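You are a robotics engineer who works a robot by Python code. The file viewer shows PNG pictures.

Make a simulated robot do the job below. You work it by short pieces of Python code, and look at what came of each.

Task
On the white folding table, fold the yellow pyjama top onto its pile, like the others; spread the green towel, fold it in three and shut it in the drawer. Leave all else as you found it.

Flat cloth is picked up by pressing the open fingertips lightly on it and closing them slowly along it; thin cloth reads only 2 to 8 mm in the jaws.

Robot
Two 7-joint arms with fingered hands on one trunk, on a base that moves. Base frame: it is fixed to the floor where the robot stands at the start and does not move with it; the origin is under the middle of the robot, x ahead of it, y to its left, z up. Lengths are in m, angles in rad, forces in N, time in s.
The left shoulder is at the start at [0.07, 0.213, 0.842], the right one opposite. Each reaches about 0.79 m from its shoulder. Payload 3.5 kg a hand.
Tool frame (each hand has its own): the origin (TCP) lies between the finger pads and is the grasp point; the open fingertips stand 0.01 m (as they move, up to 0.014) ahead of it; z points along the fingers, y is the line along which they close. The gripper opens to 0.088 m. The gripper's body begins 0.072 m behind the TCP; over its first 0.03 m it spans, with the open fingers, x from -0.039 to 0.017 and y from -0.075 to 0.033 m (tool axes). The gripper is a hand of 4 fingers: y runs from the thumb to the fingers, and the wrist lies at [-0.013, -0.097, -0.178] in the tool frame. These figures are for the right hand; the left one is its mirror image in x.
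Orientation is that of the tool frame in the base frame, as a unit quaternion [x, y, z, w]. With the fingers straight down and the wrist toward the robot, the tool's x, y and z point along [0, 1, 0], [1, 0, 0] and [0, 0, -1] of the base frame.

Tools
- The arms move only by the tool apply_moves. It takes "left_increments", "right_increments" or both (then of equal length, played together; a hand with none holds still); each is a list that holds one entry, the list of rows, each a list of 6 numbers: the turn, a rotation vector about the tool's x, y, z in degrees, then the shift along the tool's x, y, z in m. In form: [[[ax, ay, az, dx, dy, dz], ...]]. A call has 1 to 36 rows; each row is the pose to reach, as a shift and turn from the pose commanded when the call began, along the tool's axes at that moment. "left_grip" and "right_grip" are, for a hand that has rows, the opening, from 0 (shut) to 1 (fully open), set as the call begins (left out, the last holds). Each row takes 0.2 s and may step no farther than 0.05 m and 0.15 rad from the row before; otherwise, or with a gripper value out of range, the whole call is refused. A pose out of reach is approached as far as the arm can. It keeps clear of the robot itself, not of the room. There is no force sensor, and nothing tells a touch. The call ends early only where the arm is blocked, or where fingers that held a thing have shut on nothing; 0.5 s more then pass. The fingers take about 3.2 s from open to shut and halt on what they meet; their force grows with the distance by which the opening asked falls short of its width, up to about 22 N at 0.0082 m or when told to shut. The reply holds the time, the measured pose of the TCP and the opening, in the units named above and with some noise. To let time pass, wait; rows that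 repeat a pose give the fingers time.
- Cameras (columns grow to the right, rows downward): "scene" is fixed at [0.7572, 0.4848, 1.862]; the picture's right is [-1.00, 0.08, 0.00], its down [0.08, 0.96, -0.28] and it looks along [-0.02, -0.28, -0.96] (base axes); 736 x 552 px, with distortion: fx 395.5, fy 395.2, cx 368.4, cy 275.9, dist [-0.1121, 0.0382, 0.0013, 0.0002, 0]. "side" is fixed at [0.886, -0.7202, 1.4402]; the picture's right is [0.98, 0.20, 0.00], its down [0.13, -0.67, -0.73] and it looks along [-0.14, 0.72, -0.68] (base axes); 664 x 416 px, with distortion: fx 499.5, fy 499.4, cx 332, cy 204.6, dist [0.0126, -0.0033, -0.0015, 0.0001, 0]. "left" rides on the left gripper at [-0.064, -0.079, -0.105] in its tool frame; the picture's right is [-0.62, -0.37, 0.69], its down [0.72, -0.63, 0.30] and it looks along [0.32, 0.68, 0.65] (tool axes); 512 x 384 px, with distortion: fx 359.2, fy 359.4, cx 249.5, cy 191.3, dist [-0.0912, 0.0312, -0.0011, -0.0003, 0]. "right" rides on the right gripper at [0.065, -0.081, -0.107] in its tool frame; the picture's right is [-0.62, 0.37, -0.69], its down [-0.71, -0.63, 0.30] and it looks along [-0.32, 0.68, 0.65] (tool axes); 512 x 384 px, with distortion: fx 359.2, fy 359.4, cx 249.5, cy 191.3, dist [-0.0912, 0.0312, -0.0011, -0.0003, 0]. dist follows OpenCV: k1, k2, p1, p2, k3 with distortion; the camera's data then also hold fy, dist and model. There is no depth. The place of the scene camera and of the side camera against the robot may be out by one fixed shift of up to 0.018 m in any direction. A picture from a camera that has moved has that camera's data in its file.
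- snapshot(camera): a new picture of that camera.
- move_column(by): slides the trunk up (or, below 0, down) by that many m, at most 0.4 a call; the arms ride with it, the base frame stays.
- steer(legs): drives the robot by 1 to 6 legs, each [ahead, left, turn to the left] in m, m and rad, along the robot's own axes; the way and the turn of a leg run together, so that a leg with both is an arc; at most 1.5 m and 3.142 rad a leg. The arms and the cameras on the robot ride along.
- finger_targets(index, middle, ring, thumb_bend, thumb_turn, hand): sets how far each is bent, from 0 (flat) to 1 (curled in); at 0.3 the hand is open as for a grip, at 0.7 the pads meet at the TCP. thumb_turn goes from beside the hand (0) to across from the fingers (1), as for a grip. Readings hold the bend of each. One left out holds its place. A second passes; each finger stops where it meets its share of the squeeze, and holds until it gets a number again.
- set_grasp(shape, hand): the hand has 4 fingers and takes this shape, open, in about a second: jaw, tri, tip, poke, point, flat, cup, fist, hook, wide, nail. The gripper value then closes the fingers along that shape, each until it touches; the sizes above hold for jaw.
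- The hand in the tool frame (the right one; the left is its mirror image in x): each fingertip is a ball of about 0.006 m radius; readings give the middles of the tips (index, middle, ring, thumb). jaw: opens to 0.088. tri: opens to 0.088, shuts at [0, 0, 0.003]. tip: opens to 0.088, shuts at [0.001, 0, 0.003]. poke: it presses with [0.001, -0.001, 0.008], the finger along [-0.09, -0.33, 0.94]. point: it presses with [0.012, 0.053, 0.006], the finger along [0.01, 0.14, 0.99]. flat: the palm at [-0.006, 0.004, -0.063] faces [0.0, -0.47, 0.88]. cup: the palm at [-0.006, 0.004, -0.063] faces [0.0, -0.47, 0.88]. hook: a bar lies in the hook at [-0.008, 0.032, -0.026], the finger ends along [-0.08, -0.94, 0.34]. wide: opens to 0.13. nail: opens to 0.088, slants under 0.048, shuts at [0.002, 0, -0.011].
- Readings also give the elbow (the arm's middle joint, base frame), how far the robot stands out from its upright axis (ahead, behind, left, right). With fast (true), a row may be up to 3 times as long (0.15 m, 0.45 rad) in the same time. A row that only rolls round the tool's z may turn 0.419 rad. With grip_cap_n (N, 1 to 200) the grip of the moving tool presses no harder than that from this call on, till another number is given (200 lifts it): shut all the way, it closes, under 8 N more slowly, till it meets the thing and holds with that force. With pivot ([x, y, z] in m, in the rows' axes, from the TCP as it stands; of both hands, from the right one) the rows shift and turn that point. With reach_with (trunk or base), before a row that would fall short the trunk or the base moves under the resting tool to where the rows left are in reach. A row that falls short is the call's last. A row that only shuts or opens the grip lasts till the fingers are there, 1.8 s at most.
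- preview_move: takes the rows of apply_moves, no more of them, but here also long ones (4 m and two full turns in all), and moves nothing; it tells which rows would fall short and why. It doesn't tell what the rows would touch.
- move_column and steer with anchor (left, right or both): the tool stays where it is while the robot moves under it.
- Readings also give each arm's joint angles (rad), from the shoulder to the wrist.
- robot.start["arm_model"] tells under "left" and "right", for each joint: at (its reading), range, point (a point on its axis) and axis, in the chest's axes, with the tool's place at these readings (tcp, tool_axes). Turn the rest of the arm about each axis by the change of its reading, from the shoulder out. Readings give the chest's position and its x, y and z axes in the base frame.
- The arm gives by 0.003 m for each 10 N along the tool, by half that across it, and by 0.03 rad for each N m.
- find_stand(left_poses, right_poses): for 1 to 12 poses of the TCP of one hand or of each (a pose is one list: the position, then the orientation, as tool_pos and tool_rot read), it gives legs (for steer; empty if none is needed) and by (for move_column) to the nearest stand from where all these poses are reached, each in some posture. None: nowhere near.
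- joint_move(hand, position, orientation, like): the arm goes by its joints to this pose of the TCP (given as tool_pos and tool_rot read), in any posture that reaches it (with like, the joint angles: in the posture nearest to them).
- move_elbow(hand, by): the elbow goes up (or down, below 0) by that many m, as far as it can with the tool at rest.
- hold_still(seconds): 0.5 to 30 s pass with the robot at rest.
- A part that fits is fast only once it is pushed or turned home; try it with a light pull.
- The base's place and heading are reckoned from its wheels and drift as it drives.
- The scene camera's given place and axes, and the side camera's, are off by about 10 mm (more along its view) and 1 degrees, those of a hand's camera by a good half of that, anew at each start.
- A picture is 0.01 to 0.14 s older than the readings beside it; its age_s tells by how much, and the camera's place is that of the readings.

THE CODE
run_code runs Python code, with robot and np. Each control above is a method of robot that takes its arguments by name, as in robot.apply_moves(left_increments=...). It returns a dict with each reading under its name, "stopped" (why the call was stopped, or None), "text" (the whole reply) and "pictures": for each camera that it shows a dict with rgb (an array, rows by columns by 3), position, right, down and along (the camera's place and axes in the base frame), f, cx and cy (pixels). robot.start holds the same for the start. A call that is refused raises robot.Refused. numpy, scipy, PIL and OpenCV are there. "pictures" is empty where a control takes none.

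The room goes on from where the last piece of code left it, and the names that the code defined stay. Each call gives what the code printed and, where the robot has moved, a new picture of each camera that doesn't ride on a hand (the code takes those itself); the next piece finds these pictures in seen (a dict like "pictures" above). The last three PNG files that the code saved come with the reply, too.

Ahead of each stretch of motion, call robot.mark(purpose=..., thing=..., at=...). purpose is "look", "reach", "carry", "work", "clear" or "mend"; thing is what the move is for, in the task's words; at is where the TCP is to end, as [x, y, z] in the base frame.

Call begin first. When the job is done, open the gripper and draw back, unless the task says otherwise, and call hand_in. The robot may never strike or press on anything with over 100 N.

Request:
begin()

```text
The code runs in /workdir/runs/start0.
t: 0.0
left_tool_pos: [0.4453, 0.1259, 0.9579]
left_tool_rot: [0.705, 0.709, -0.003, -0.003]
left_opening: 0.0876
left_shape: jaw
left_bend: [0.3, 0.3, 0.3, 0.3, 0.97]
left_fingertips: [[-0.0056, 0.0488, 0.0022], [0.0079, 0.0499, 0.0029], [0.0232, 0.049, -0.0004], [0.0002, -0.0495, 0.0012]]
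left_joint angles: [2.834, 0.405, 1.143, 1.648, 1.375, -0.552, -0.394]
left_elbow: [0.166, 0.3048, 1.1068]
right_tool_pos: [0.4932, -0.2691, 1.0405]
right_tool_rot: [0.709, 0.705, -0.004, -0.004]
right_opening: 0.0876
right_shape: jaw
right_bend: [0.3, 0.3, 0.3, 0.3, 0.97]
right_fingertips: [[0.0049, 0.0491, 0.002], [-0.0084, 0.0494, 0.0033], [-0.0233, 0.05, -0.0001], [-0.0001, -0.0494, 0.0008]]
right_joint angles: [2.838, -0.056, -0.775, 0.965, -1.363, -0.929, 0.831]
right_elbow: [0.1781, -0.2161, 1.1181]
trunk travel left (down, up): [-0.406, 0.434]
robot x, y, heading: [0.0016, -0.0007, 0.001]
stands out: [0.56, 0.26, 0.38, 0.39]
chest position: [0.0018, -0.0001, 0.8422]
chest axes: [[1.0, 0.0, -0.0024], [0.0, 1.0, 0.0002], [0.0024, -0.0002, 1.0]]
at 0 s; pictures: scene, side
```

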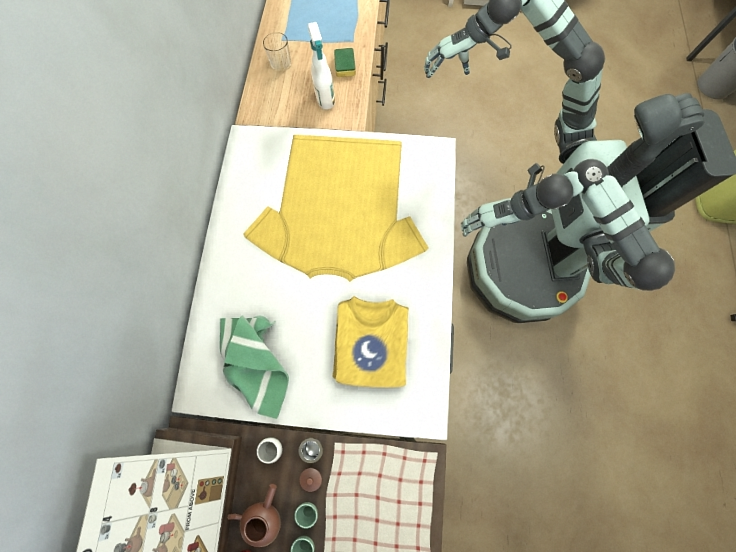

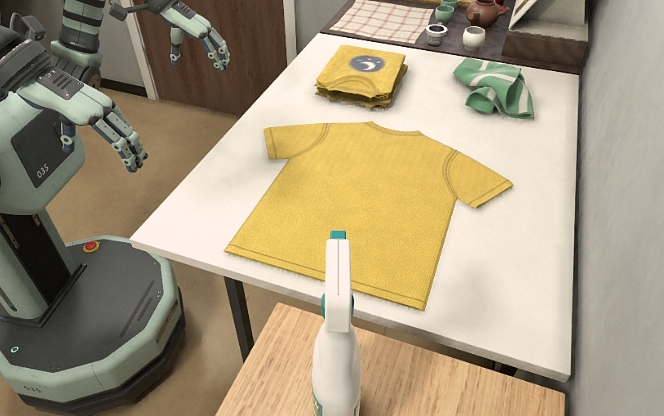

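```python
import os, json
print(os.getcwd())
from PIL import Image
import cv2
print(robot.start.keys())
for k,v in robot.start.items():
    if k not in('pictures','text'): print(k, v)
P0=robot.start['pictures']
for k,p in P0.items():
    print(k,{a:b for a,b in p.items() if a!='rgb'})
def up(img,box,s,name):
    x0,y0,x1,y1=box
    im=Image.fromarray(img[y0:y1,x0:x1]).resize(((x1-x0)*s,(y1-y0)*s),Image.LANCZOS); im.save(name)
up(P0['scene']['rgb'],(160,110,480,450),3,'a.png')
L=robot.snapshot(camera='left'); R=robot.snapshot(camera='right')
print(L.keys())
im=np.hstack([L['pictures']['left']['rgb'],R['pictures']['right']['rgb']])
Image.fromarray(im).save('b.png')
up(P0['side']['rgb'],(200,20,600,330),3,'c.png')
```

```text
/workdir/runs/start0
dict_keys(['stopped', 'text', 't', 'left_tool_pos', 'left_tool_rot', 'left_opening', 'left_shape', 'left_bend', 'left_fingertips', 'left_joint angles', 'left_elbow', 'right_tool_pos', 'right_tool_rot', 'right_opening', 'right_shape', 'right_bend', 'right_fingertips', 'right_joint angles', 'right_elbow', 'trunk travel left (down, up)', 'robot x, y, heading', 'stands out', 'chest position', 'chest axes', 'pictures', 'arm_model'])
stopped None
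t 0.0
left_tool_pos [0.4453, 0.1259, 0.9579]
left_tool_rot [0.705, 0.709, -0.003, -0.003]
left_opening 0.0876
left_shape jaw
left_bend [0.3, 0.3, 0.3, 0.3, 0.97]
left_fingertips [[-0.0056, 0.0488, 0.0022], [0.0079, 0.0499, 0.0029], [0.0232, 0.049, -0.0004], [0.0002, -0.0495, 0.0012]]
left_joint angles [2.834, 0.405, 1.143, 1.648, 1.375, -0.552, -0.394]
left_elbow [0.166, 0.3048, 1.1068]
right_tool_pos [0.4932, -0.2691, 1.0405]
right_tool_rot [0.709, 0.705, -0.004, -0.004]
right_opening 0.0876
right_shape jaw
right_bend [0.3, 0.3, 0.3, 0.3, 0.97]
right_fingertips [[0.0049, 0.0491, 0.002], [-0.0084, 0.0494, 0.0033], [-0.0233, 0.05, -0.0001], [-0.0001, -0.0494, 0.0008]]
right_joint angles [2.838, -0.056, -0.775, 0.965, -1.363, -0.929, 0.831]
right_elbow [0.1781, -0.2161, 1.1181]
trunk travel left (down, up) [-0.406, 0.434]
robot x, y, heading [0.0016, -0.0007, 0.001]
stands out [0.56, 0.26, 0.38, 0.39]
chest position [0.0018, -0.0001, 0.8422]
chest axes [[1.0, 0.0, -0.0024], [0.0, 1.0, 0.0002], [0.0024, -0.0002, 1.0]]
arm_model {'left': {'at': [2.83511, 0.40579, 1.14232, 1.64794, 1.37445, -0.5517, -0.39514], 'range': [[-1.15192, 2.96706], [-0.40143, 2.56563], [-2.56563, 2.56563], [0.03491, 2.51327], [-1.46608, 1.46608], [-2.00713, 2.00713], [-3.00197, 3.00197]], 'point': [[0.068, 0.1455, 0.0003], [0.068, 0.213, 0.0003], [0.0924, 0.248, 0.0779], [0.1638, 0.3054, 0.2653], [0.2794, 0.1235, 0.3243], [0.3443, 0.1384, 0.296], [0.3773, 0.1385, 0.252]], 'axis': [[0.0, -1.0, 0.0002], [-0.9541, 0.0001, 0.2994], [-0.2751, -0.3948, -0.8766], [0.8188, 0.3817, -0.4289], [0.3132, 0.3292, 0.8908], [0.3122, -0.9215, 0.2308], [-0.5997, -0.0028, 0.8002]], 'slides': [False, False, False, False, False, False, False], 'tcp': [0.4408, 0.1262, 0.1179], 'tool_axes': [[-0.0045, 1.0, 0.0001], [1.0, 0.0045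, -0.0027], [-0.0027, 0.0001, -1.0]]}, 'right': {'at': [2.83808, -0.05672, -0.77405, 0.96587, -1.36345, -0.92799, 0.83025], 'range': [[-1.15192, 2.96706], [-0.40143, 2.56563], [-2.56563, 2.56563], [0.03491, 2.51327], [-1.46608, 1.46608], [-2.00713, 2.00713], [-3.00197, 3.00197]], 'point': [[0.068, -0.1453, 0.0003], [0.068, -0.2127, 0.0004], [0.0942, -0.2077, 0.0848], [0.1755, -0.2162, 0.2767], [0.335, -0.3234, 0.3906], [0.3924, -0.281, 0.3792], [0.4253, -0.2811, 0.335]], 'axis': [[0.0, -1.0, 0.0002], [0.955, -0.0001, -0.2966], [0.2961, 0.0568, 0.9535], [0.6556, 0.7139, -0.2461], [0.1514, -0.4436, -0.8833], [0.589, -0.6772, 0.4411], [0.5971, -0.0032, -0.8022]], 'slides': [False, False, False, False, False, False, False], 'tcp': [0.4883, -0.2689, 0.2008], 'tool_axes': [[0.0045, 1.0, -0.0006], [1.0, -0.0045, -0.0059], [-0.0059, -0.0005, -1.0]]}}
scene {'position': array([0.7572, 0.4848, 1.862 ]), 'right': array([-0.9967,  0.0815,  0.    ]), 'down': array([ 0.0782,  0.9562, -0.2821]), 'along': array([-0.023 , -0.2812, -0.9594]), 'f': 395.5, 'cx': 368.4, 'cy': 275.9, 'fy': 395.2, 'dist': array([-0.1121,  0.0382,  0.0013,  0.0002,  0.    ]), 'model': 'radial', 'age_s': 0.039}
right {'position': array([ 0.4125, -0.2039,  1.1485]), 'right': array([ 0.3725, -0.6216,  0.6891]), 'down': array([-0.636 , -0.7117, -0.2983]), 'along': array([ 0.6759, -0.3271, -0.6604]), 'f': 359.2, 'cx': 249.5, 'cy': 191.3, 'fy': 359.4, 'dist': array([-0.0912,  0.0312, -0.0011, -0.0003,  0.    ]), 'model': 'radial', 'age_s': 0.043}
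left {'position': array([0.3679, 0.062 , 1.0626]), 'right': array([-0.3698, -0.6212, -0.6909]), 'down': array([-0.6356,  0.7115, -0.2996]), 'along': array([ 0.6778,  0.3283, -0.658 ]), 'f': 359.2, 'cx': 249.5, 'cy': 191.3, 'fy': 359.4, 'dist': array([-0.0912,  0.0312, -0.0011, -0.0003,  0.    ]), 'model': 'radial', 'age_s': 0.023}
side {'position': array([ 0.886 , -0.7202,  1.4402]), 'right': array([0.9805, 0.1963, 0.    ]), 'down': array([ 0.1333, -0.6658, -0.7341]), 'along': array([-0.1441,  0.7198, -0.679 ]), 'f': 499.5, 'cx': 332.0, 'cy': 204.6, 'fy': 499.4, 'dist': array([ 0.0126, -0.0033, -0.0015,  0.0001,  0.    ]), 'model': 'radial', 'age_s': 0.038}
dict_keys(['stopped', 'text', 'taken', 'pictures'])
at 0 s; pictures: a.png, b.png, c.png
```

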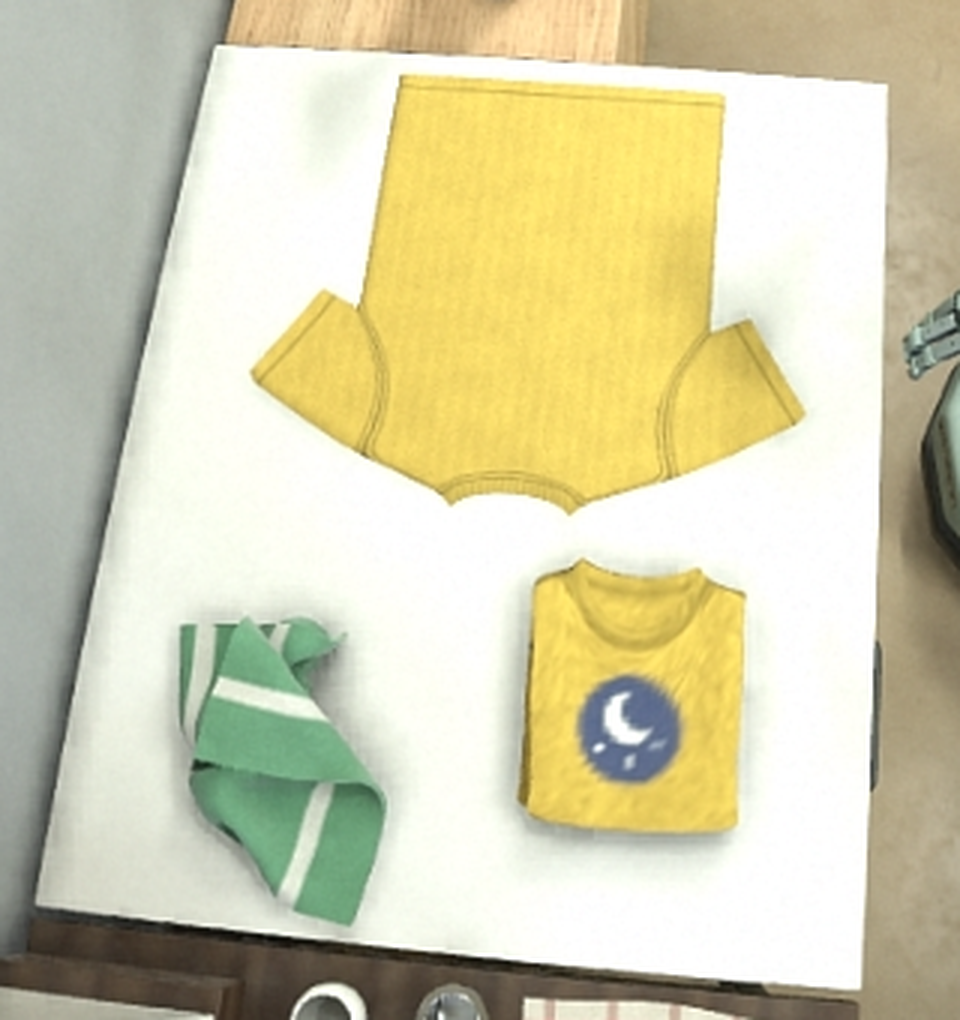

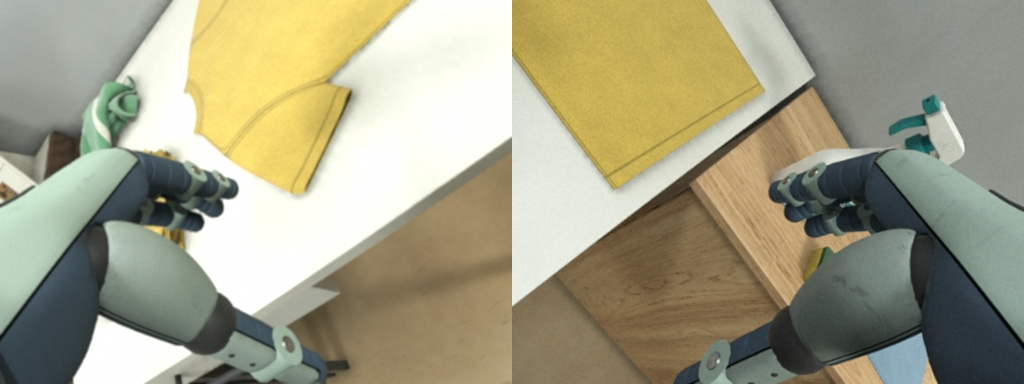

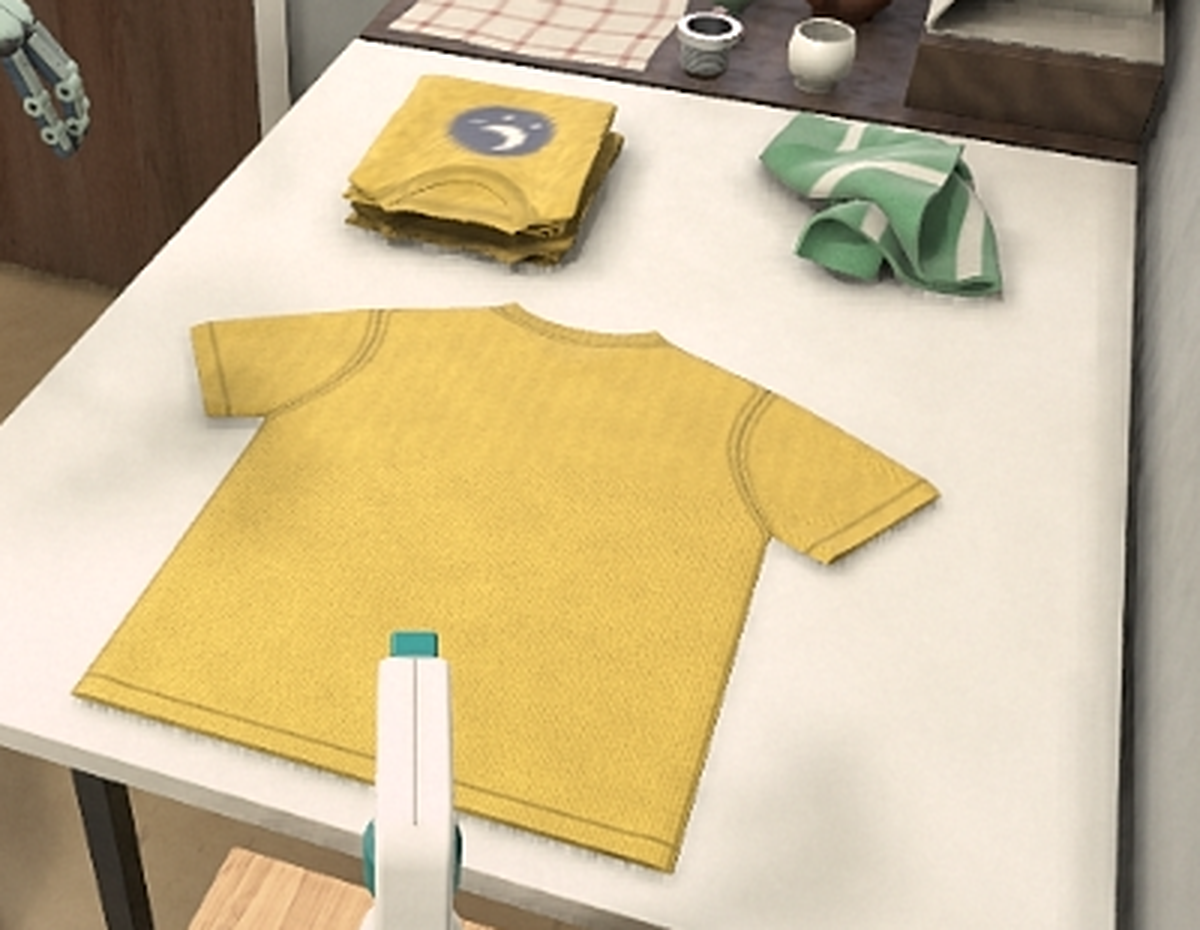

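```python
from scipy.spatial.transform import Rotation as Rot
from scipy.optimize import least_squares
def Kd(p):
    return np.array([[p['f'],0,p['cx']],[0,p.get('fy',p['f']),p['cy']],[0,0,1.]]), np.array(p.get('dist',np.zeros(5)),float)
def Rc(p): return np.array([p['right'],p['down'],p['along']],float)
def ray(p,uv):
    K,d=Kd(p)
    n=cv2.undistortPointsIter(np.array(uv,float).reshape(-1,1,2),K,d,None,None,(3,50,1e-9)).reshape(-1,2)
    v=np.c_[n,np.ones(len(n))]@Rc(p)
    return v/np.linalg.norm(v,axis=1)[:,None]
def onz(p,uv,z):
    v=ray(p,uv); o=np.array(p['position']); t=(z-o[2])/v[:,2]
    return o+v*t[:,None]
def proj(p,X):
    K,d=Kd(p); X=np.array(X,float).reshape(-1,3)
    c=(X-np.array(p['position']))@Rc(p).T
    return cv2.projectPoints(c,np.zeros(3),np.zeros(3),K,d)[0].reshape(-1,2)
def tri(obs):
    A=np.zeros((3,3));b=np.zeros(3);rs=[]
    for p,uv in obs:
        v=ray(p,uv)[0];o=np.array(p['position']);M=np.eye(3)-np.outer(v,v);A+=M;b+=M@o;rs.append((M,o))
    X=np.linalg.solve(A,b)
    return X,[round(float(np.linalg.norm(M@(X-o))),4) for M,o in rs]
np.set_printoptions(precision=4,suppress=True,linewidth=160)
def crop(img,box,s,name=None,grid=10):
    from PIL import ImageDraw
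    x0,y0,x1,y1=box
    im=Image.fromarray(img[y0:y1,x0:x1]).resize(((x1-x0)*s,(y1-y0)*s),Image.BICUBIC)
    d=ImageDraw.Draw(im)
    if grid:
        for x in range((x0//grid+1)*grid,x1,grid):
            X=(x-x0+.5)*s; d.line([(X,0),(X,6)],fill=(255,0,0)); 
            if x%(grid*2)==0: d.text((X-8,8),str(x),fill=(255,0,0))
        for y in range((y0//grid+1)*grid,y1,grid):
            Y=(y-y0+.5)*s; d.line([(0,Y),(6,Y)],fill=(255,0,0)); 
            if y%(grid*2)==0: d.text((8,Y-5),str(y),fill=(255,0,0))
    if name: im.save(name)
    return im
sc=P0['scene'];sd=P0['side'];lc=L['pictures']['left'];rc=R['pictures']['right']
def ymask(img):
    h=cv2.cvtColor(img,cv2.COLOR_RGB2HSV)
    return ((h[...,0]>=18)&(h[...,0]<=32)&(h[...,1]>105)&(h[...,2]>90)).astype(np.uint8)
for n,p in (('scene',sc),('side',sd),('l',lc),('r',rc)):
    m=ymask(p['rgb']); m=cv2.morphologyEx(m,cv2.MORPH_CLOSE,np.ones((3,3)))
    cs,_=cv2.findContours(m,cv2.RETR_EXTERNAL,cv2.CHAIN_APPROX_NONE)
    cs=sorted(cs,key=cv2.contourArea,reverse=True)[:2]
    for c in cs:
        print(n,cv2.contourArea(c),cv2.approxPolyDP(c,2,True).reshape(-1,2).tolist())
crop(lc['rgb'],(0,0,512,384),2,'a.png',20);crop(rc['rgb'],(0,0,512,384),2,'b.png',20)
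crop(sd['rgb'],(100,0,664,416),2,'c.png',20)
```

```text
scene 17158.0 [[244, 233], [260, 248], [310, 277], [320, 273], [333, 273], [349, 280], [403, 261], [427, 247], [409, 217], [399, 221], [395, 219], [400, 143], [394, 141], [295, 135], [280, 211], [266, 208]]
scene 5779.0 [[341, 302], [338, 306], [333, 376], [337, 381], [348, 384], [404, 384], [407, 308], [392, 300], [371, 303], [353, 297]]
side 30409.0 [[265, 129], [268, 156], [286, 158], [287, 162], [225, 251], [324, 280], [325, 240], [331, 229], [344, 229], [351, 246], [352, 289], [421, 310], [425, 306], [455, 200], [460, 199], [477, 207], [512, 185], [478, 162], [418, 131], [389, 130], [372, 122], [320, 123]]
side 3516.0 [[341, 46], [317, 78], [316, 93], [330, 99], [335, 98], [326, 94], [325, 89], [358, 93], [370, 98], [374, 96], [379, 101], [373, 103], [338, 99], [362, 103], [368, 107], [376, 104], [381, 108], [385, 107], [391, 99], [387, 98], [388, 93], [396, 87], [393, 85], [394, 80], [400, 79], [407, 66], [403, 63], [404, 56]]
l 26164.5 [[409, 0], [201, 0], [186, 88], [194, 97], [197, 106], [198, 121], [195, 131], [202, 133], [232, 160], [287, 190], [302, 192], [315, 170], [350, 92], [348, 89], [329, 84], [327, 79]]
l 219.5 [[150, 227], [177, 240], [183, 247], [181, 230], [171, 232], [161, 227]]
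r 30449.5 [[0, 0], [0, 55], [101, 187], [105, 187], [250, 91], [193, 0]]
r 17608.0 [[187, 190], [200, 207], [199, 212], [195, 211], [185, 196], [180, 199], [179, 195], [170, 196], [178, 203], [177, 207], [169, 208], [170, 201], [165, 199], [156, 204], [157, 207], [158, 204], [162, 205], [158, 216], [155, 215], [153, 206], [146, 209], [150, 212], [143, 214], [148, 216], [151, 213], [150, 221], [144, 222], [135, 214], [128, 220], [136, 220], [133, 228], [126, 229], [120, 236], [105, 244], [99, 241], [99, 234], [96, 236], [99, 246], [91, 249], [90, 245], [89, 249], [85, 248], [85, 253], [81, 252], [77, 257], [68, 259], [67, 256], [46, 274], [52, 278], [57, 288], [69, 296], [67, 300], [82, 313], [90, 312], [91, 316], [98, 310], [102, 310], [104, 315], [110, 311], [115, 314], [122, 312], [126, 316], [126, 310], [129, 311], [128, 315], [131, 314], [130, 310], [136, 313], [137, 309], [153, 307], [154, 304], [159, 307], [162, 303], [183, 303], [181, 307], [184, 311], [173, 315], [177, 317], [174, 320], [178, 321], [177, 324], [173, 324], [172, 321], [171, 325], [164, 321], [167, 316], [164, 317], [162, 311], [160, 319], [157, 316], [153, 318], [156, 321], [164, 321], [160, 326], [155, 324], [154, 328], [149, 328], [148, 318], [142, 319], [146, 319], [147, 323], [140, 324], [140, 329], [135, 328], [135, 321], [133, 328], [125, 327], [123, 331], [115, 329], [114, 332], [106, 331], [104, 336], [98, 335], [114, 352], [121, 355], [121, 359], [131, 371], [130, 365], [134, 364], [144, 370], [156, 368], [160, 371], [157, 375], [162, 376], [163, 371], [175, 362], [182, 361], [201, 339], [218, 339], [224, 335], [224, 331], [231, 331], [222, 331], [216, 335], [211, 332], [206, 335], [202, 330], [196, 329], [197, 325], [220, 325], [231, 322], [238, 323], [239, 326], [256, 318], [251, 311],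 [248, 315], [235, 314], [234, 318], [231, 314], [230, 317], [218, 322], [217, 314], [209, 320], [210, 315], [205, 316], [196, 310], [196, 314], [192, 315], [191, 308], [188, 314], [191, 318], [187, 318], [186, 323], [177, 319], [178, 315], [184, 313], [184, 301], [195, 303], [200, 299], [204, 302], [208, 298], [222, 299], [223, 294], [230, 299], [232, 295], [238, 295], [239, 299], [242, 292], [235, 295], [234, 289], [243, 288], [244, 291], [251, 293], [254, 291], [250, 290], [254, 284], [252, 281], [247, 284], [243, 276], [247, 270], [234, 266], [232, 259], [219, 242], [222, 239], [227, 248], [230, 245], [220, 236], [221, 233], [216, 233], [217, 227]]
at 0 s; pictures: a.png, b.png, c.png
```

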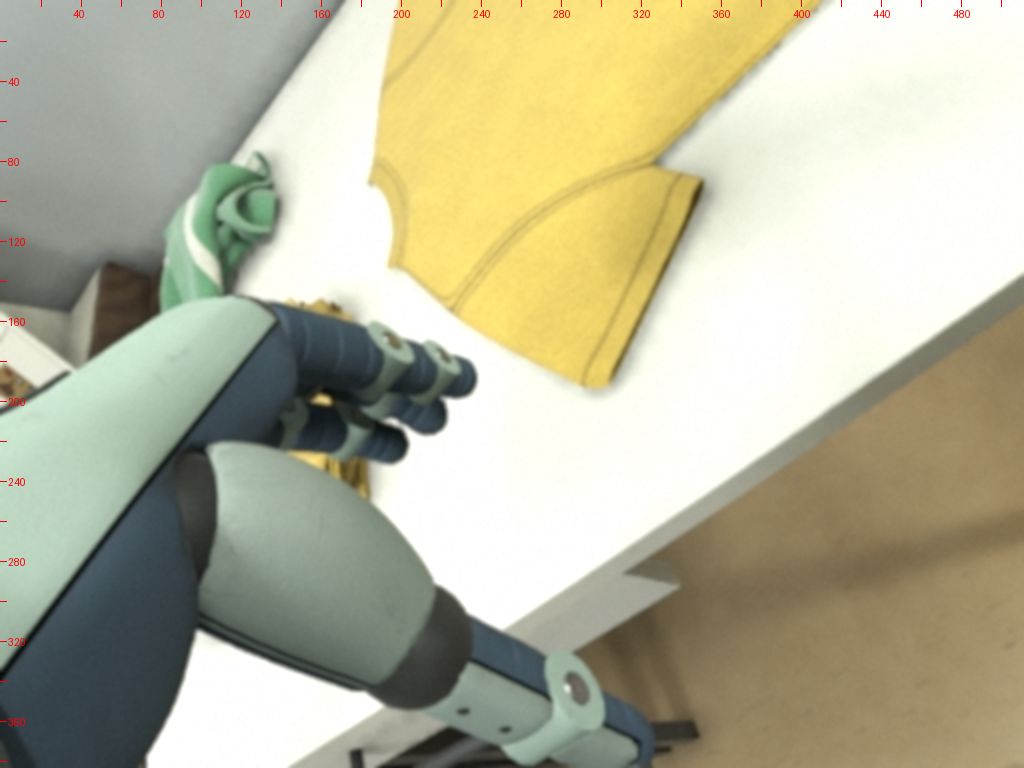

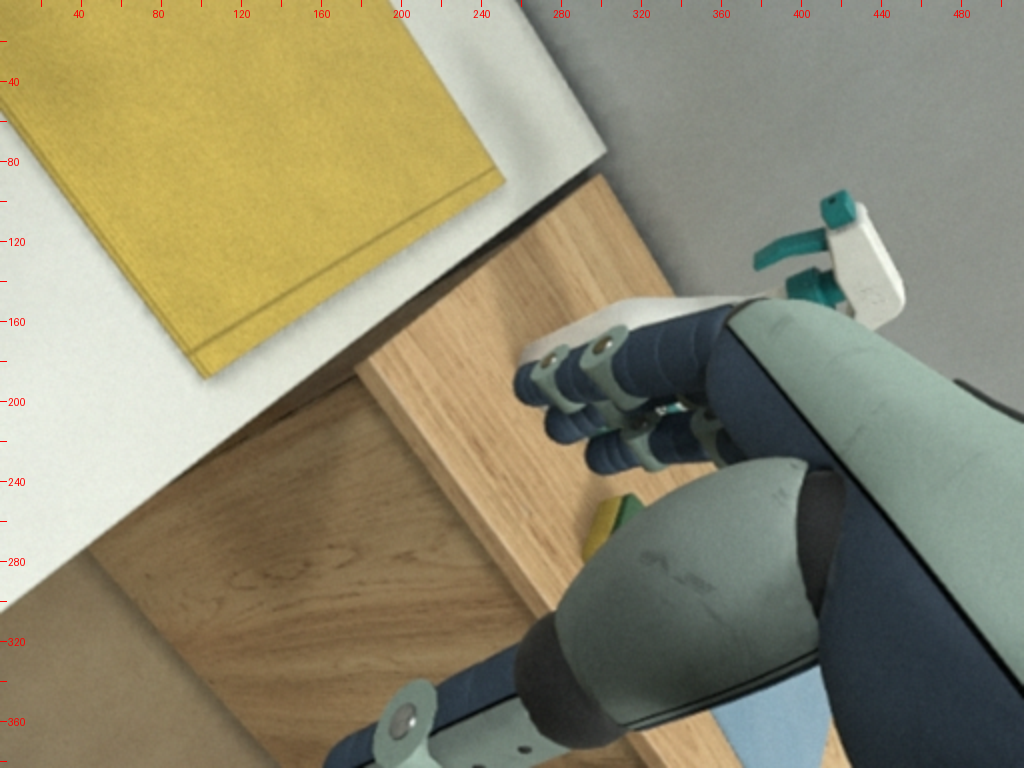

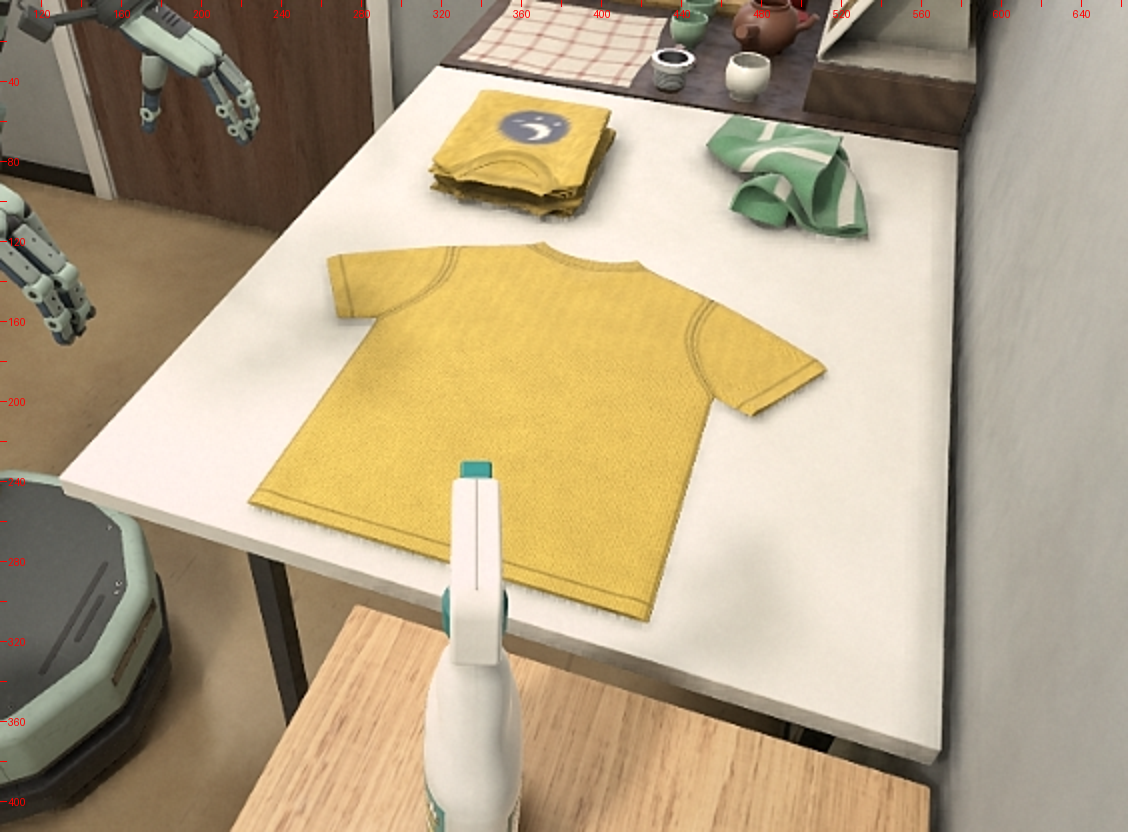

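```python
pts={
'hem_near':dict(sc=(401.3,142),sd=(223.5,250.5),rc=(102.5,188.5)),
'hem_far':dict(sc=(293.5,135),sd=(424,310.5),rc=(252,90)),
'pit_near':dict(sc=(396.5,220.5),sd=(287.5,158.5),lc=(327,80.5)),
'slv_near_low':dict(sc=(410,216.5),sd=(268.5,158),lc=(351,88.5)),
'slv_near_top':dict(sc=(428,248),sd=(263.5,128.5),lc=(303,193)),
'col_near':dict(sc=(350,281.5),sd=(371,120.5),lc=(194,132)),
'col_far':dict(sc=(310,278),sd=(418,130),lc=(184,90)),
'pit_far':dict(sc=(279.5,212),sd=(456,199)),
'slv_far_low':dict(sc=(268,206.5),sd=(475.5,208)),
'slv_far_top':dict(sc=(243.3,234),sd=(513,184.5)),
'sh_near':dict(sc=(382,270),sd=(326,123),lc=(226,155)),
'sh_far':dict(sc=(281.5,261.5),sd=(455,149)),
'tab_nr':dict(sc=(456,138),sd=(130,238.5)),
'tab_fr':dict(sc=(231.5,125),sd=(570.5,375),rc=(302.5,74.5)),
'tab_nl':dict(sc=(447,439.5),sd=(320,33)),
'tab_fl':dict(sc=(171.5,411.5),sd=(578.5,74.5)),
}
cams=dict(sc=sc,sd=sd,lc=lc,rc=rc)
for n,o in pts.items():
    X,r=tri([(cams[k],v) for k,v in o.items()]); print(n,X,r)
```

```text
hem_near [ 0.5982 -0.2258  0.8341] [0.0069, 0.0097, 0.0092]
hem_far [ 0.9255 -0.2807  0.8263] [0.011, 0.0127, 0.0157]
pit_near [0.6388 0.0405 0.8297] [0.0145, 0.0043, 0.0142]
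slv_near_low [0.6016 0.0327 0.8336] [0.0143, 0.0047, 0.0137]
slv_near_top [0.5613 0.1268 0.8346] [0.0096, 0.0058, 0.0099]
col_near [0.782  0.2041 0.8271] [0.0106, 0.0079, 0.012]
col_far [0.8878 0.1871 0.8258] [0.0131, 0.0078, 0.0144]
pit_far [ 0.9719 -0.0256  0.8393] [0.0015, 0.0015]
slv_far_low [ 1.005  -0.0453  0.8413] [0.0019, 0.0019]
slv_far_top [1.0745 0.0338 0.8407] [0.0008, 0.0008]
sh_near [0.69   0.1777 0.828 ] [0.0102, 0.0044, 0.0107]
sh_far [0.9675 0.1249 0.8404] [0.001, 0.001]
tab_nr [ 0.4378 -0.2285  0.8395] [0.009, 0.009]
tab_fr [ 1.1227 -0.343   0.8208] [0.0121, 0.013, 0.0175]
tab_nl [0.5786 0.6185 0.8338] [0.0047, 0.0047]
tab_fl [1.2607 0.5013 0.8362] [0.0002, 0.0002]
at 0 s; pictures: none, as the robot has not moved
```

```python
from PIL import ImageDraw
def tips(rd,h):
    Rm=Rot.from_quat(rd[h+'_tool_rot']).as_matrix()
    return np.array(rd[h+'_tool_pos'])+np.array(rd[h+'_fingertips'])@Rm.T
def overlay(p,X,box,s,grid=10,col=(255,0,0)):
    im=crop(p['rgb'],box,s,None,grid); d=ImageDraw.Draw(im)
    for u,v in proj(p,X):
        U=(u-box[0]+.5)*s;V=(v-box[1]+.5)*s; d.ellipse([U-3,V-3,U+3,V+3],outline=col)
    return im
def hcat(ims,name):
    W=sum(i.width for i in ims);H=max(i.height for i in ims);o=Image.new('RGB',(W,H));x=0
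    for i in ims:o.paste(i,(x,0));x+=i.width
    o.save(name)
st=robot.start
TL=tips(st,'left');TR=tips(st,'right')
print(TL,TR)
for p in (sc,sd): print(proj(p,TL),proj(p,TR))
print(proj(lc,TL),proj(rc,TR))
hcat([overlay(sc,TL,(450,185,530,255),8),overlay(sc,TR,(410,20,490,90),8)],'a.png')
hcat([overlay(sd,TL,(160,10,240,85),8),overlay(sd,TR,(50,100,160,185),7)],'b.png')
hcat([overlay(lc,TL,(150,150,270,250),5),overlay(rc,TR,(230,150,350,250),5)],'c.png')
```

```text
[[0.4941 0.1206 0.9553]
 [0.4951 0.1341 0.9546]
 [0.4942 0.1494 0.9579]
 [0.3958 0.1258 0.9571]] [[ 0.5423 -0.2645  1.0379]
 [ 0.5425 -0.2778  1.0366]
 [ 0.5431 -0.2927  1.04  ]
 [ 0.4438 -0.2689  1.0403]]
[[461.6692 230.6251]
 [462.0322 235.7706]
 [463.6555 240.9762]
 [500.4592 229.618 ]] [[426.8734  85.014 ]
 [426.0434  81.4516]
 [425.2438  76.1663]
 [463.6479  81.3982]]
[[221.2733  75.1923]
 [224.2081  72.3201]
 [226.1726  67.1583]
 [175.6263  68.2898]] [[141.6034 163.0053]
 [137.1402 170.1085]
 [131.1698 175.3564]
 [ 70.0462 154.4252]]
[[231.2424 178.2052]
 [215.4027 196.8204]
 [193.5175 217.2816]
 [322.6476 380.5857]] [[269.0331 178.441 ]
 [282.8377 197.5931]
 [304.6335 215.0068]
 [180.3018 371.4823]]
at 0 s; pictures: a.png, b.png, c.png
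```

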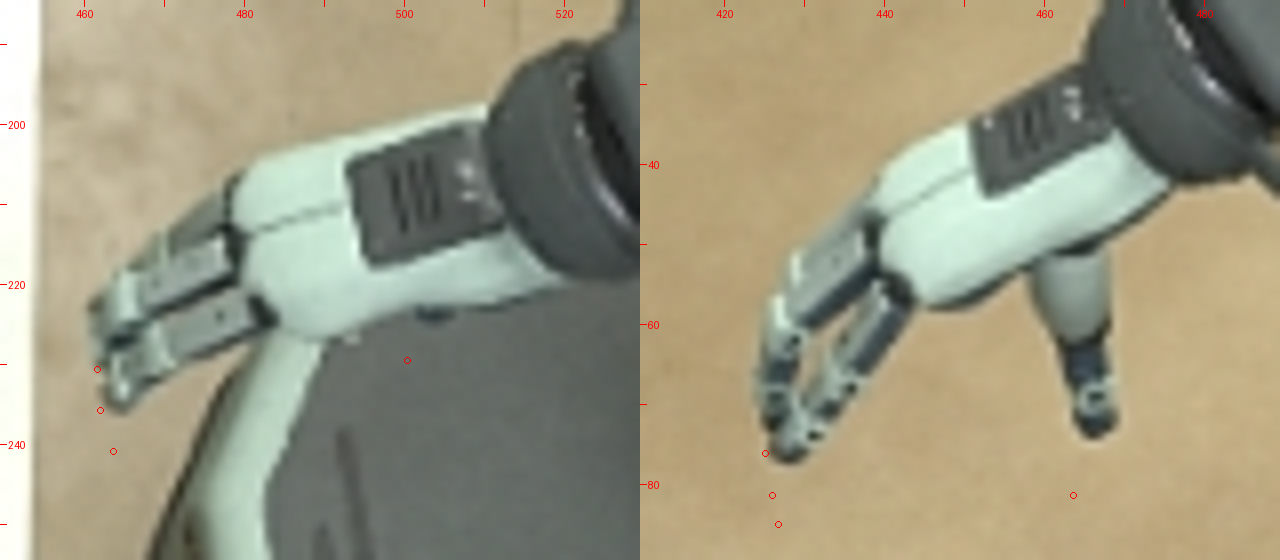

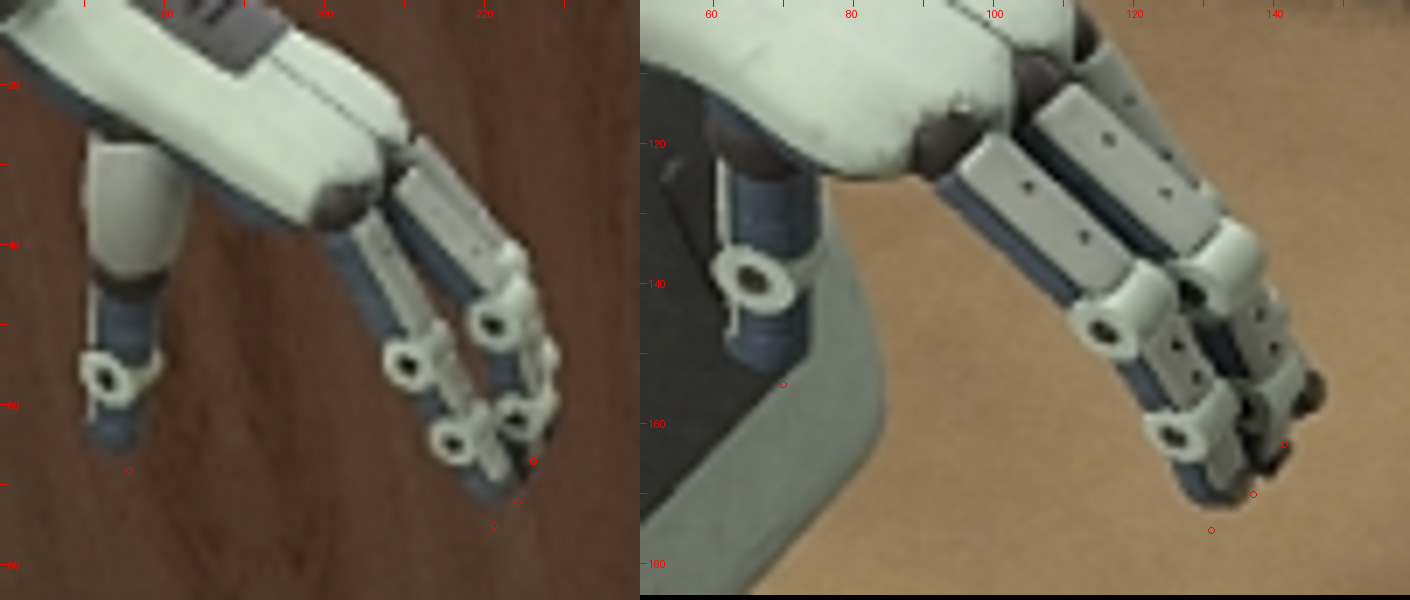

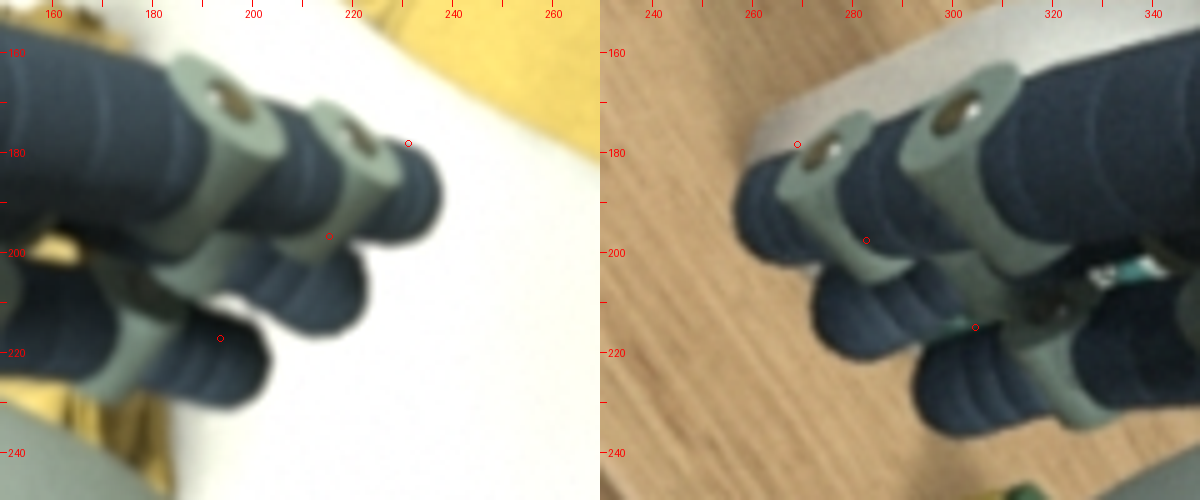

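```python
def corr(p,c):
    q=dict(p); Rm=Rc(p)  # rows: right, down, along
    dR=Rot.from_rotvec(c[3:6]).as_matrix()
    R2=dR@Rm
    q['right'],q['down'],q['along']=R2
    q['position']=np.array(p['position'])+np.array(c[:3])@Rm
    return q
tipobs=[('sc','L',2,(464.5,233.5)),('sc','L',3,(503.5,222.3)),('sc','R',0,(428,75)),('sc','R',3,(466.3,72)),
('sd','L',3,(173.5,63.3)),('sd','L',0,(220.5,69.3)),('sd','R',2,(131.3,168)),('sd','R',1,(138.3,163.5)),('sd','R',0,(143.3,155.5)),('sd','R',3,(67.5,147.5)),
('lc','L',0,(227.5,188)),('lc','L',1,(212.5,206.5)),('lc','L',2,(193.5,221.5)),
('rc','R',0,(267.5,191.5)),('rc','R',1,(282.5,211)),('rc','R',2,(302.5,226))]
names=list(pts); cn=['sc','sd','lc','rc']
X0=np.array([tri([(cams[k],v) for k,v in pts[n].items()])[0] for n in names])
def unpack(x):
    C={k:x[6*i:6*i+6] for i,k in enumerate(cn)}; sh=x[24:27]; oL=x[27:30];oR=x[30:33];h=x[33];X=x[34:].reshape(-1,3)
    cc={}
    for k in cn:
        q=corr(cams[k],C[k]); q['position']=q['position']+{'sc':sh,'sd':sh,'lc':oL,'rc':oR}[k]; cc[k]=q
    return C,sh,oL,oR,h,X,cc
def res(x):
    C,sh,oL,oR,h,X,cc=unpack(x); r=[]
    for k in cn:
        s=1 if k in('sc','sd') else .6
        r+=list(C[k]/(s*np.array([.006,.006,.012,.011,.011,.011])))
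    r+=list(sh/.008)+list(oL/.002)+list(oR/.002)
    for n,Xi in zip(names,X):
        for k,uv in pts[n].items(): r+=list((proj(cc[k],Xi)[0]-uv)/(0.8 if k in('sc','sd') else 1.5))
        r.append((Xi[2]-h-(0 if n.startswith('tab') else .005))/(.0005 if n.startswith('tab') else .003))
    for k,hd,i,uv in tipobs:
        T=(TL+oL if hd=='L' else TR+oR)[i]
        r+=list((proj(cc[k],T)[0]-uv)/(1.2 if k in('sc','sd') else 2.5))
    a,b,c,d=[X[names.index(n)] for n in('tab_nr','tab_fr','tab_fl','tab_nl')]
    r+=list((a+c-b-d)[:2]/.001); r.append(np.dot(b-a,d-a)/.001)
    return np.array(r)
x0=np.r_[np.zeros(33),.83,X0.ravel()]
so=least_squares(res,x0,x_scale=.01)
C,sh,oL,oR,h,X,cc=unpack(so.x)
cov=np.linalg.inv(so.jac.T@so.jac)
print('cost',so.cost,'h',h,np.sqrt(cov[33,33]));print(C,sh,oL,oR)
for n,Xi in zip(names,X):print(n,Xi)
W=dict(zip(names,X))
print(np.linalg.norm(W['tab_nr']-W['tab_nl']),np.linalg.norm(W['tab_nr']-W['tab_fr']))
print(np.round(res(so.x),1))
```

```text
cost 21.52706498973616 h 0.8144187273773695 0.0023430441883889987
{'sc': array([ 0.0012,  0.002 ,  0.0101,  0.0105,  0.0074, -0.0014]), 'sd': array([-0.002 ,  0.0016,  0.0026,  0.0028, -0.0047, -0.0039]), 'lc': array([ 0.0027, -0.0036, -0.0136, -0.0038,  0.0006, -0.    ]), 'rc': array([-0.0005, -0.0053, -0.0068, -0.0076, -0.0033, -0.0026])} [-0.0053  0.0007 -0.0082] [-0.0002 -0.0012 -0.    ] [0.0005 0.0011 0.0005]
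hem_near [ 0.6016 -0.2174  0.8194]
hem_far [ 0.9287 -0.272   0.8181]
pit_near [0.6418 0.0406 0.8188]
slv_near_low [0.6051 0.0327 0.8213]
slv_near_top [0.565  0.1301 0.82  ]
col_near [0.7859 0.2065 0.8187]
col_far [0.8905 0.1883 0.819 ]
pit_far [ 0.9723 -0.016   0.8179]
slv_far_low [ 1.006  -0.0354  0.8191]
slv_far_top [1.0761 0.0434 0.8191]
sh_near [0.6936 0.1803 0.8182]
sh_far [0.9682 0.1348 0.8195]
tab_nr [ 0.4355 -0.2184  0.8145]
tab_fr [ 1.1244 -0.3346  0.8144]
tab_nl [0.5782 0.6285 0.8144]
tab_fl [1.2667 0.5123 0.8144]
0.8588660857502439 0.6985690216038424
[ 0.2  0.3  0.8  1.   0.7 -0.1 -0.3  0.3  0.2  0.3 -0.4 -0.4  0.7 -1.  -1.9 -0.6  0.1 -0.  -0.1 -1.5 -0.9 -1.2 -0.5 -0.4 -0.7  0.1 -1.  -0.1 -0.6 -0.   0.2
  0.6  0.3 -0.  -0.5  0.1  0.1 -0.3 -0.1  0.  -0.5  0.1 -0.4 -0.   0.4 -0.3 -0.4  0.6  0.1  0.3 -0.  -0.  -0.2 -0.2 -0.4  0.2  0.3 -0.4  0.7  0.2  0.6  0.1
  0.2 -0.   0.1 -0.  -0.1  0.2 -0.3 -0.1 -0.2  0.  -0.3  0.1 -0.2  0.9  0.   0.5  0.4 -0.6 -0.2 -0.1  0.1 -0.3  0.1 -0.2 -0.5 -0.2 -0.  -0.1 -0.  -0.1  0.2
 -0.   0.1 -0.1 -0.1  1.4 -0.7  1.4 -0.2  0.1  0.2 -0.4  0.3 -0.   0.2  0.   0.  -1.2  1.1 -0.5  0.4  0.2 -0.1 -0.1 -0.3 -0.2  0.4 -0.2 -0.1 -1.3  0.4 -1.9
 -0.1  0.   0.   0.3  0.6  0.4  0.   1.1  0.1 -0.1 -0.2  0.   0.1 -0.5 -0.6  0.5 -0.3 -0.1  0.4  0.2  0.2 -0.6 -0.4 -1.1  0.3  1.3 -0.1  0.1 -0.3  0.2 -0.8
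 -0.3  0.8  0.2  0.1 -0.4 -0.5  0.   0.2 -0.3  0.  -0.2]
at 0 s; pictures: none, as the robot has not moved
```

```python
CAL=dict(C); SH=sh.copy(); H=0.8144
def cal(p,name):
    k={'scene':'sc','side':'sd','left':'lc','right':'rc'}[name]
    q=corr(p,CAL[k]); q['position']=q['position']+{'sc':SH,'sd':SH,'lc':oL,'rc':oR}[k]; return q
O=W['tab_nr'].copy();O[2]=0
ev=W['tab_nl']-W['tab_nr'];ev[2]=0;ev/=np.linalg.norm(ev);eu=np.array([ev[1],-ev[0],0]);ez=np.array([0,0,1.])
TYAW=np.arctan2(eu[1],eu[0]);print(np.degrees(TYAW))
RT=np.array([eu,ev,ez]).T
def T2B(p): return O+np.array(p,float)@RT.T
def B2T(p): return (np.array(p,float)-O)@RT
for n in names: print(n,B2T(W[n]))
def topview(p,z,ur=(-.05,.75),vr=(-.05,.9),s=1000,name=None,marks=None,g=.05):
    # picture: up = +u (away from the robot), left = +v
    us=np.arange(ur[1],ur[0],-1/s);vs=np.arange(vr[1],vr[0],-1/s)
    V,U=np.meshgrid(vs,us)
    uv=proj(p,T2B(np.c_[U.ravel(),V.ravel(),np.full(U.size,z)])).astype(np.float32).reshape(*U.shape,2)
    img=cv2.remap(p['rgb'],uv[...,0],uv[...,1],cv2.INTER_CUBIC)
    im=Image.fromarray(img);d=ImageDraw.Draw(im,'RGBA')
    if g:
        for u in np.arange(np.ceil(ur[0]/g)*g,ur[1],g):
            y=(ur[1]-u)*s;d.line([(0,y),(im.width,y)],fill=(0,0,255,45));d.text((2,y-10),'%.2f'%u,fill=(255,0,0,255))
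        for v in np.arange(np.ceil(vr[0]/g)*g,vr[1],g):
            x=(vr[1]-v)*s;d.line([(x,0),(x,im.height)],fill=(0,0,255,45));d.text((x+2,2),'%.2f'%v,fill=(255,0,0,255))
    for m in (marks if marks is not None else []):
        x=(vr[1]-m[1])*s;y=(ur[1]-m[0])*s;d.ellipse([x-4,y-4,x+4,y+4],outline=(255,0,0,255))
    if name: im.save(name)
    return im
SC=cal(sc,'scene');SD=cal(sd,'side')
topview(SC,H+.004,name='a.png',s=1200);topview(SD,H+.004,name='b.png',s=1200)
hcat([crop(sc['rgb'],(315,280,430,400),6),crop(sd['rgb'],(300,30,420,120),6)],'c.png')
```

```text
-9.557997679008762
hem_near [0.1636 0.0286 0.8194]
hem_far [0.4952 0.0291 0.8181]
pit_near [0.1604 0.2897 0.8188]
slv_near_low [0.1255 0.2758 0.8213]
slv_near_top [0.0697 0.3652 0.82  ]
col_near [0.2749 0.4772 0.8187]
col_far [0.3811 0.4767 0.819 ]
pit_far [0.4957 0.2888 0.8179]
slv_far_low [0.5322 0.2752 0.8191]
slv_far_top [0.5882 0.3646 0.8191]
sh_near [0.1883 0.436  0.8182]
sh_far [0.4666 0.4368 0.8195]
tab_nr [0.     0.     0.8145]
tab_fr [ 0.6986 -0.0002  0.8144]
tab_nl [0.     0.8589 0.8144]
tab_fl [0.6983 0.8586 0.8144]
at 0 s; pictures: a.png, b.png, c.png
```

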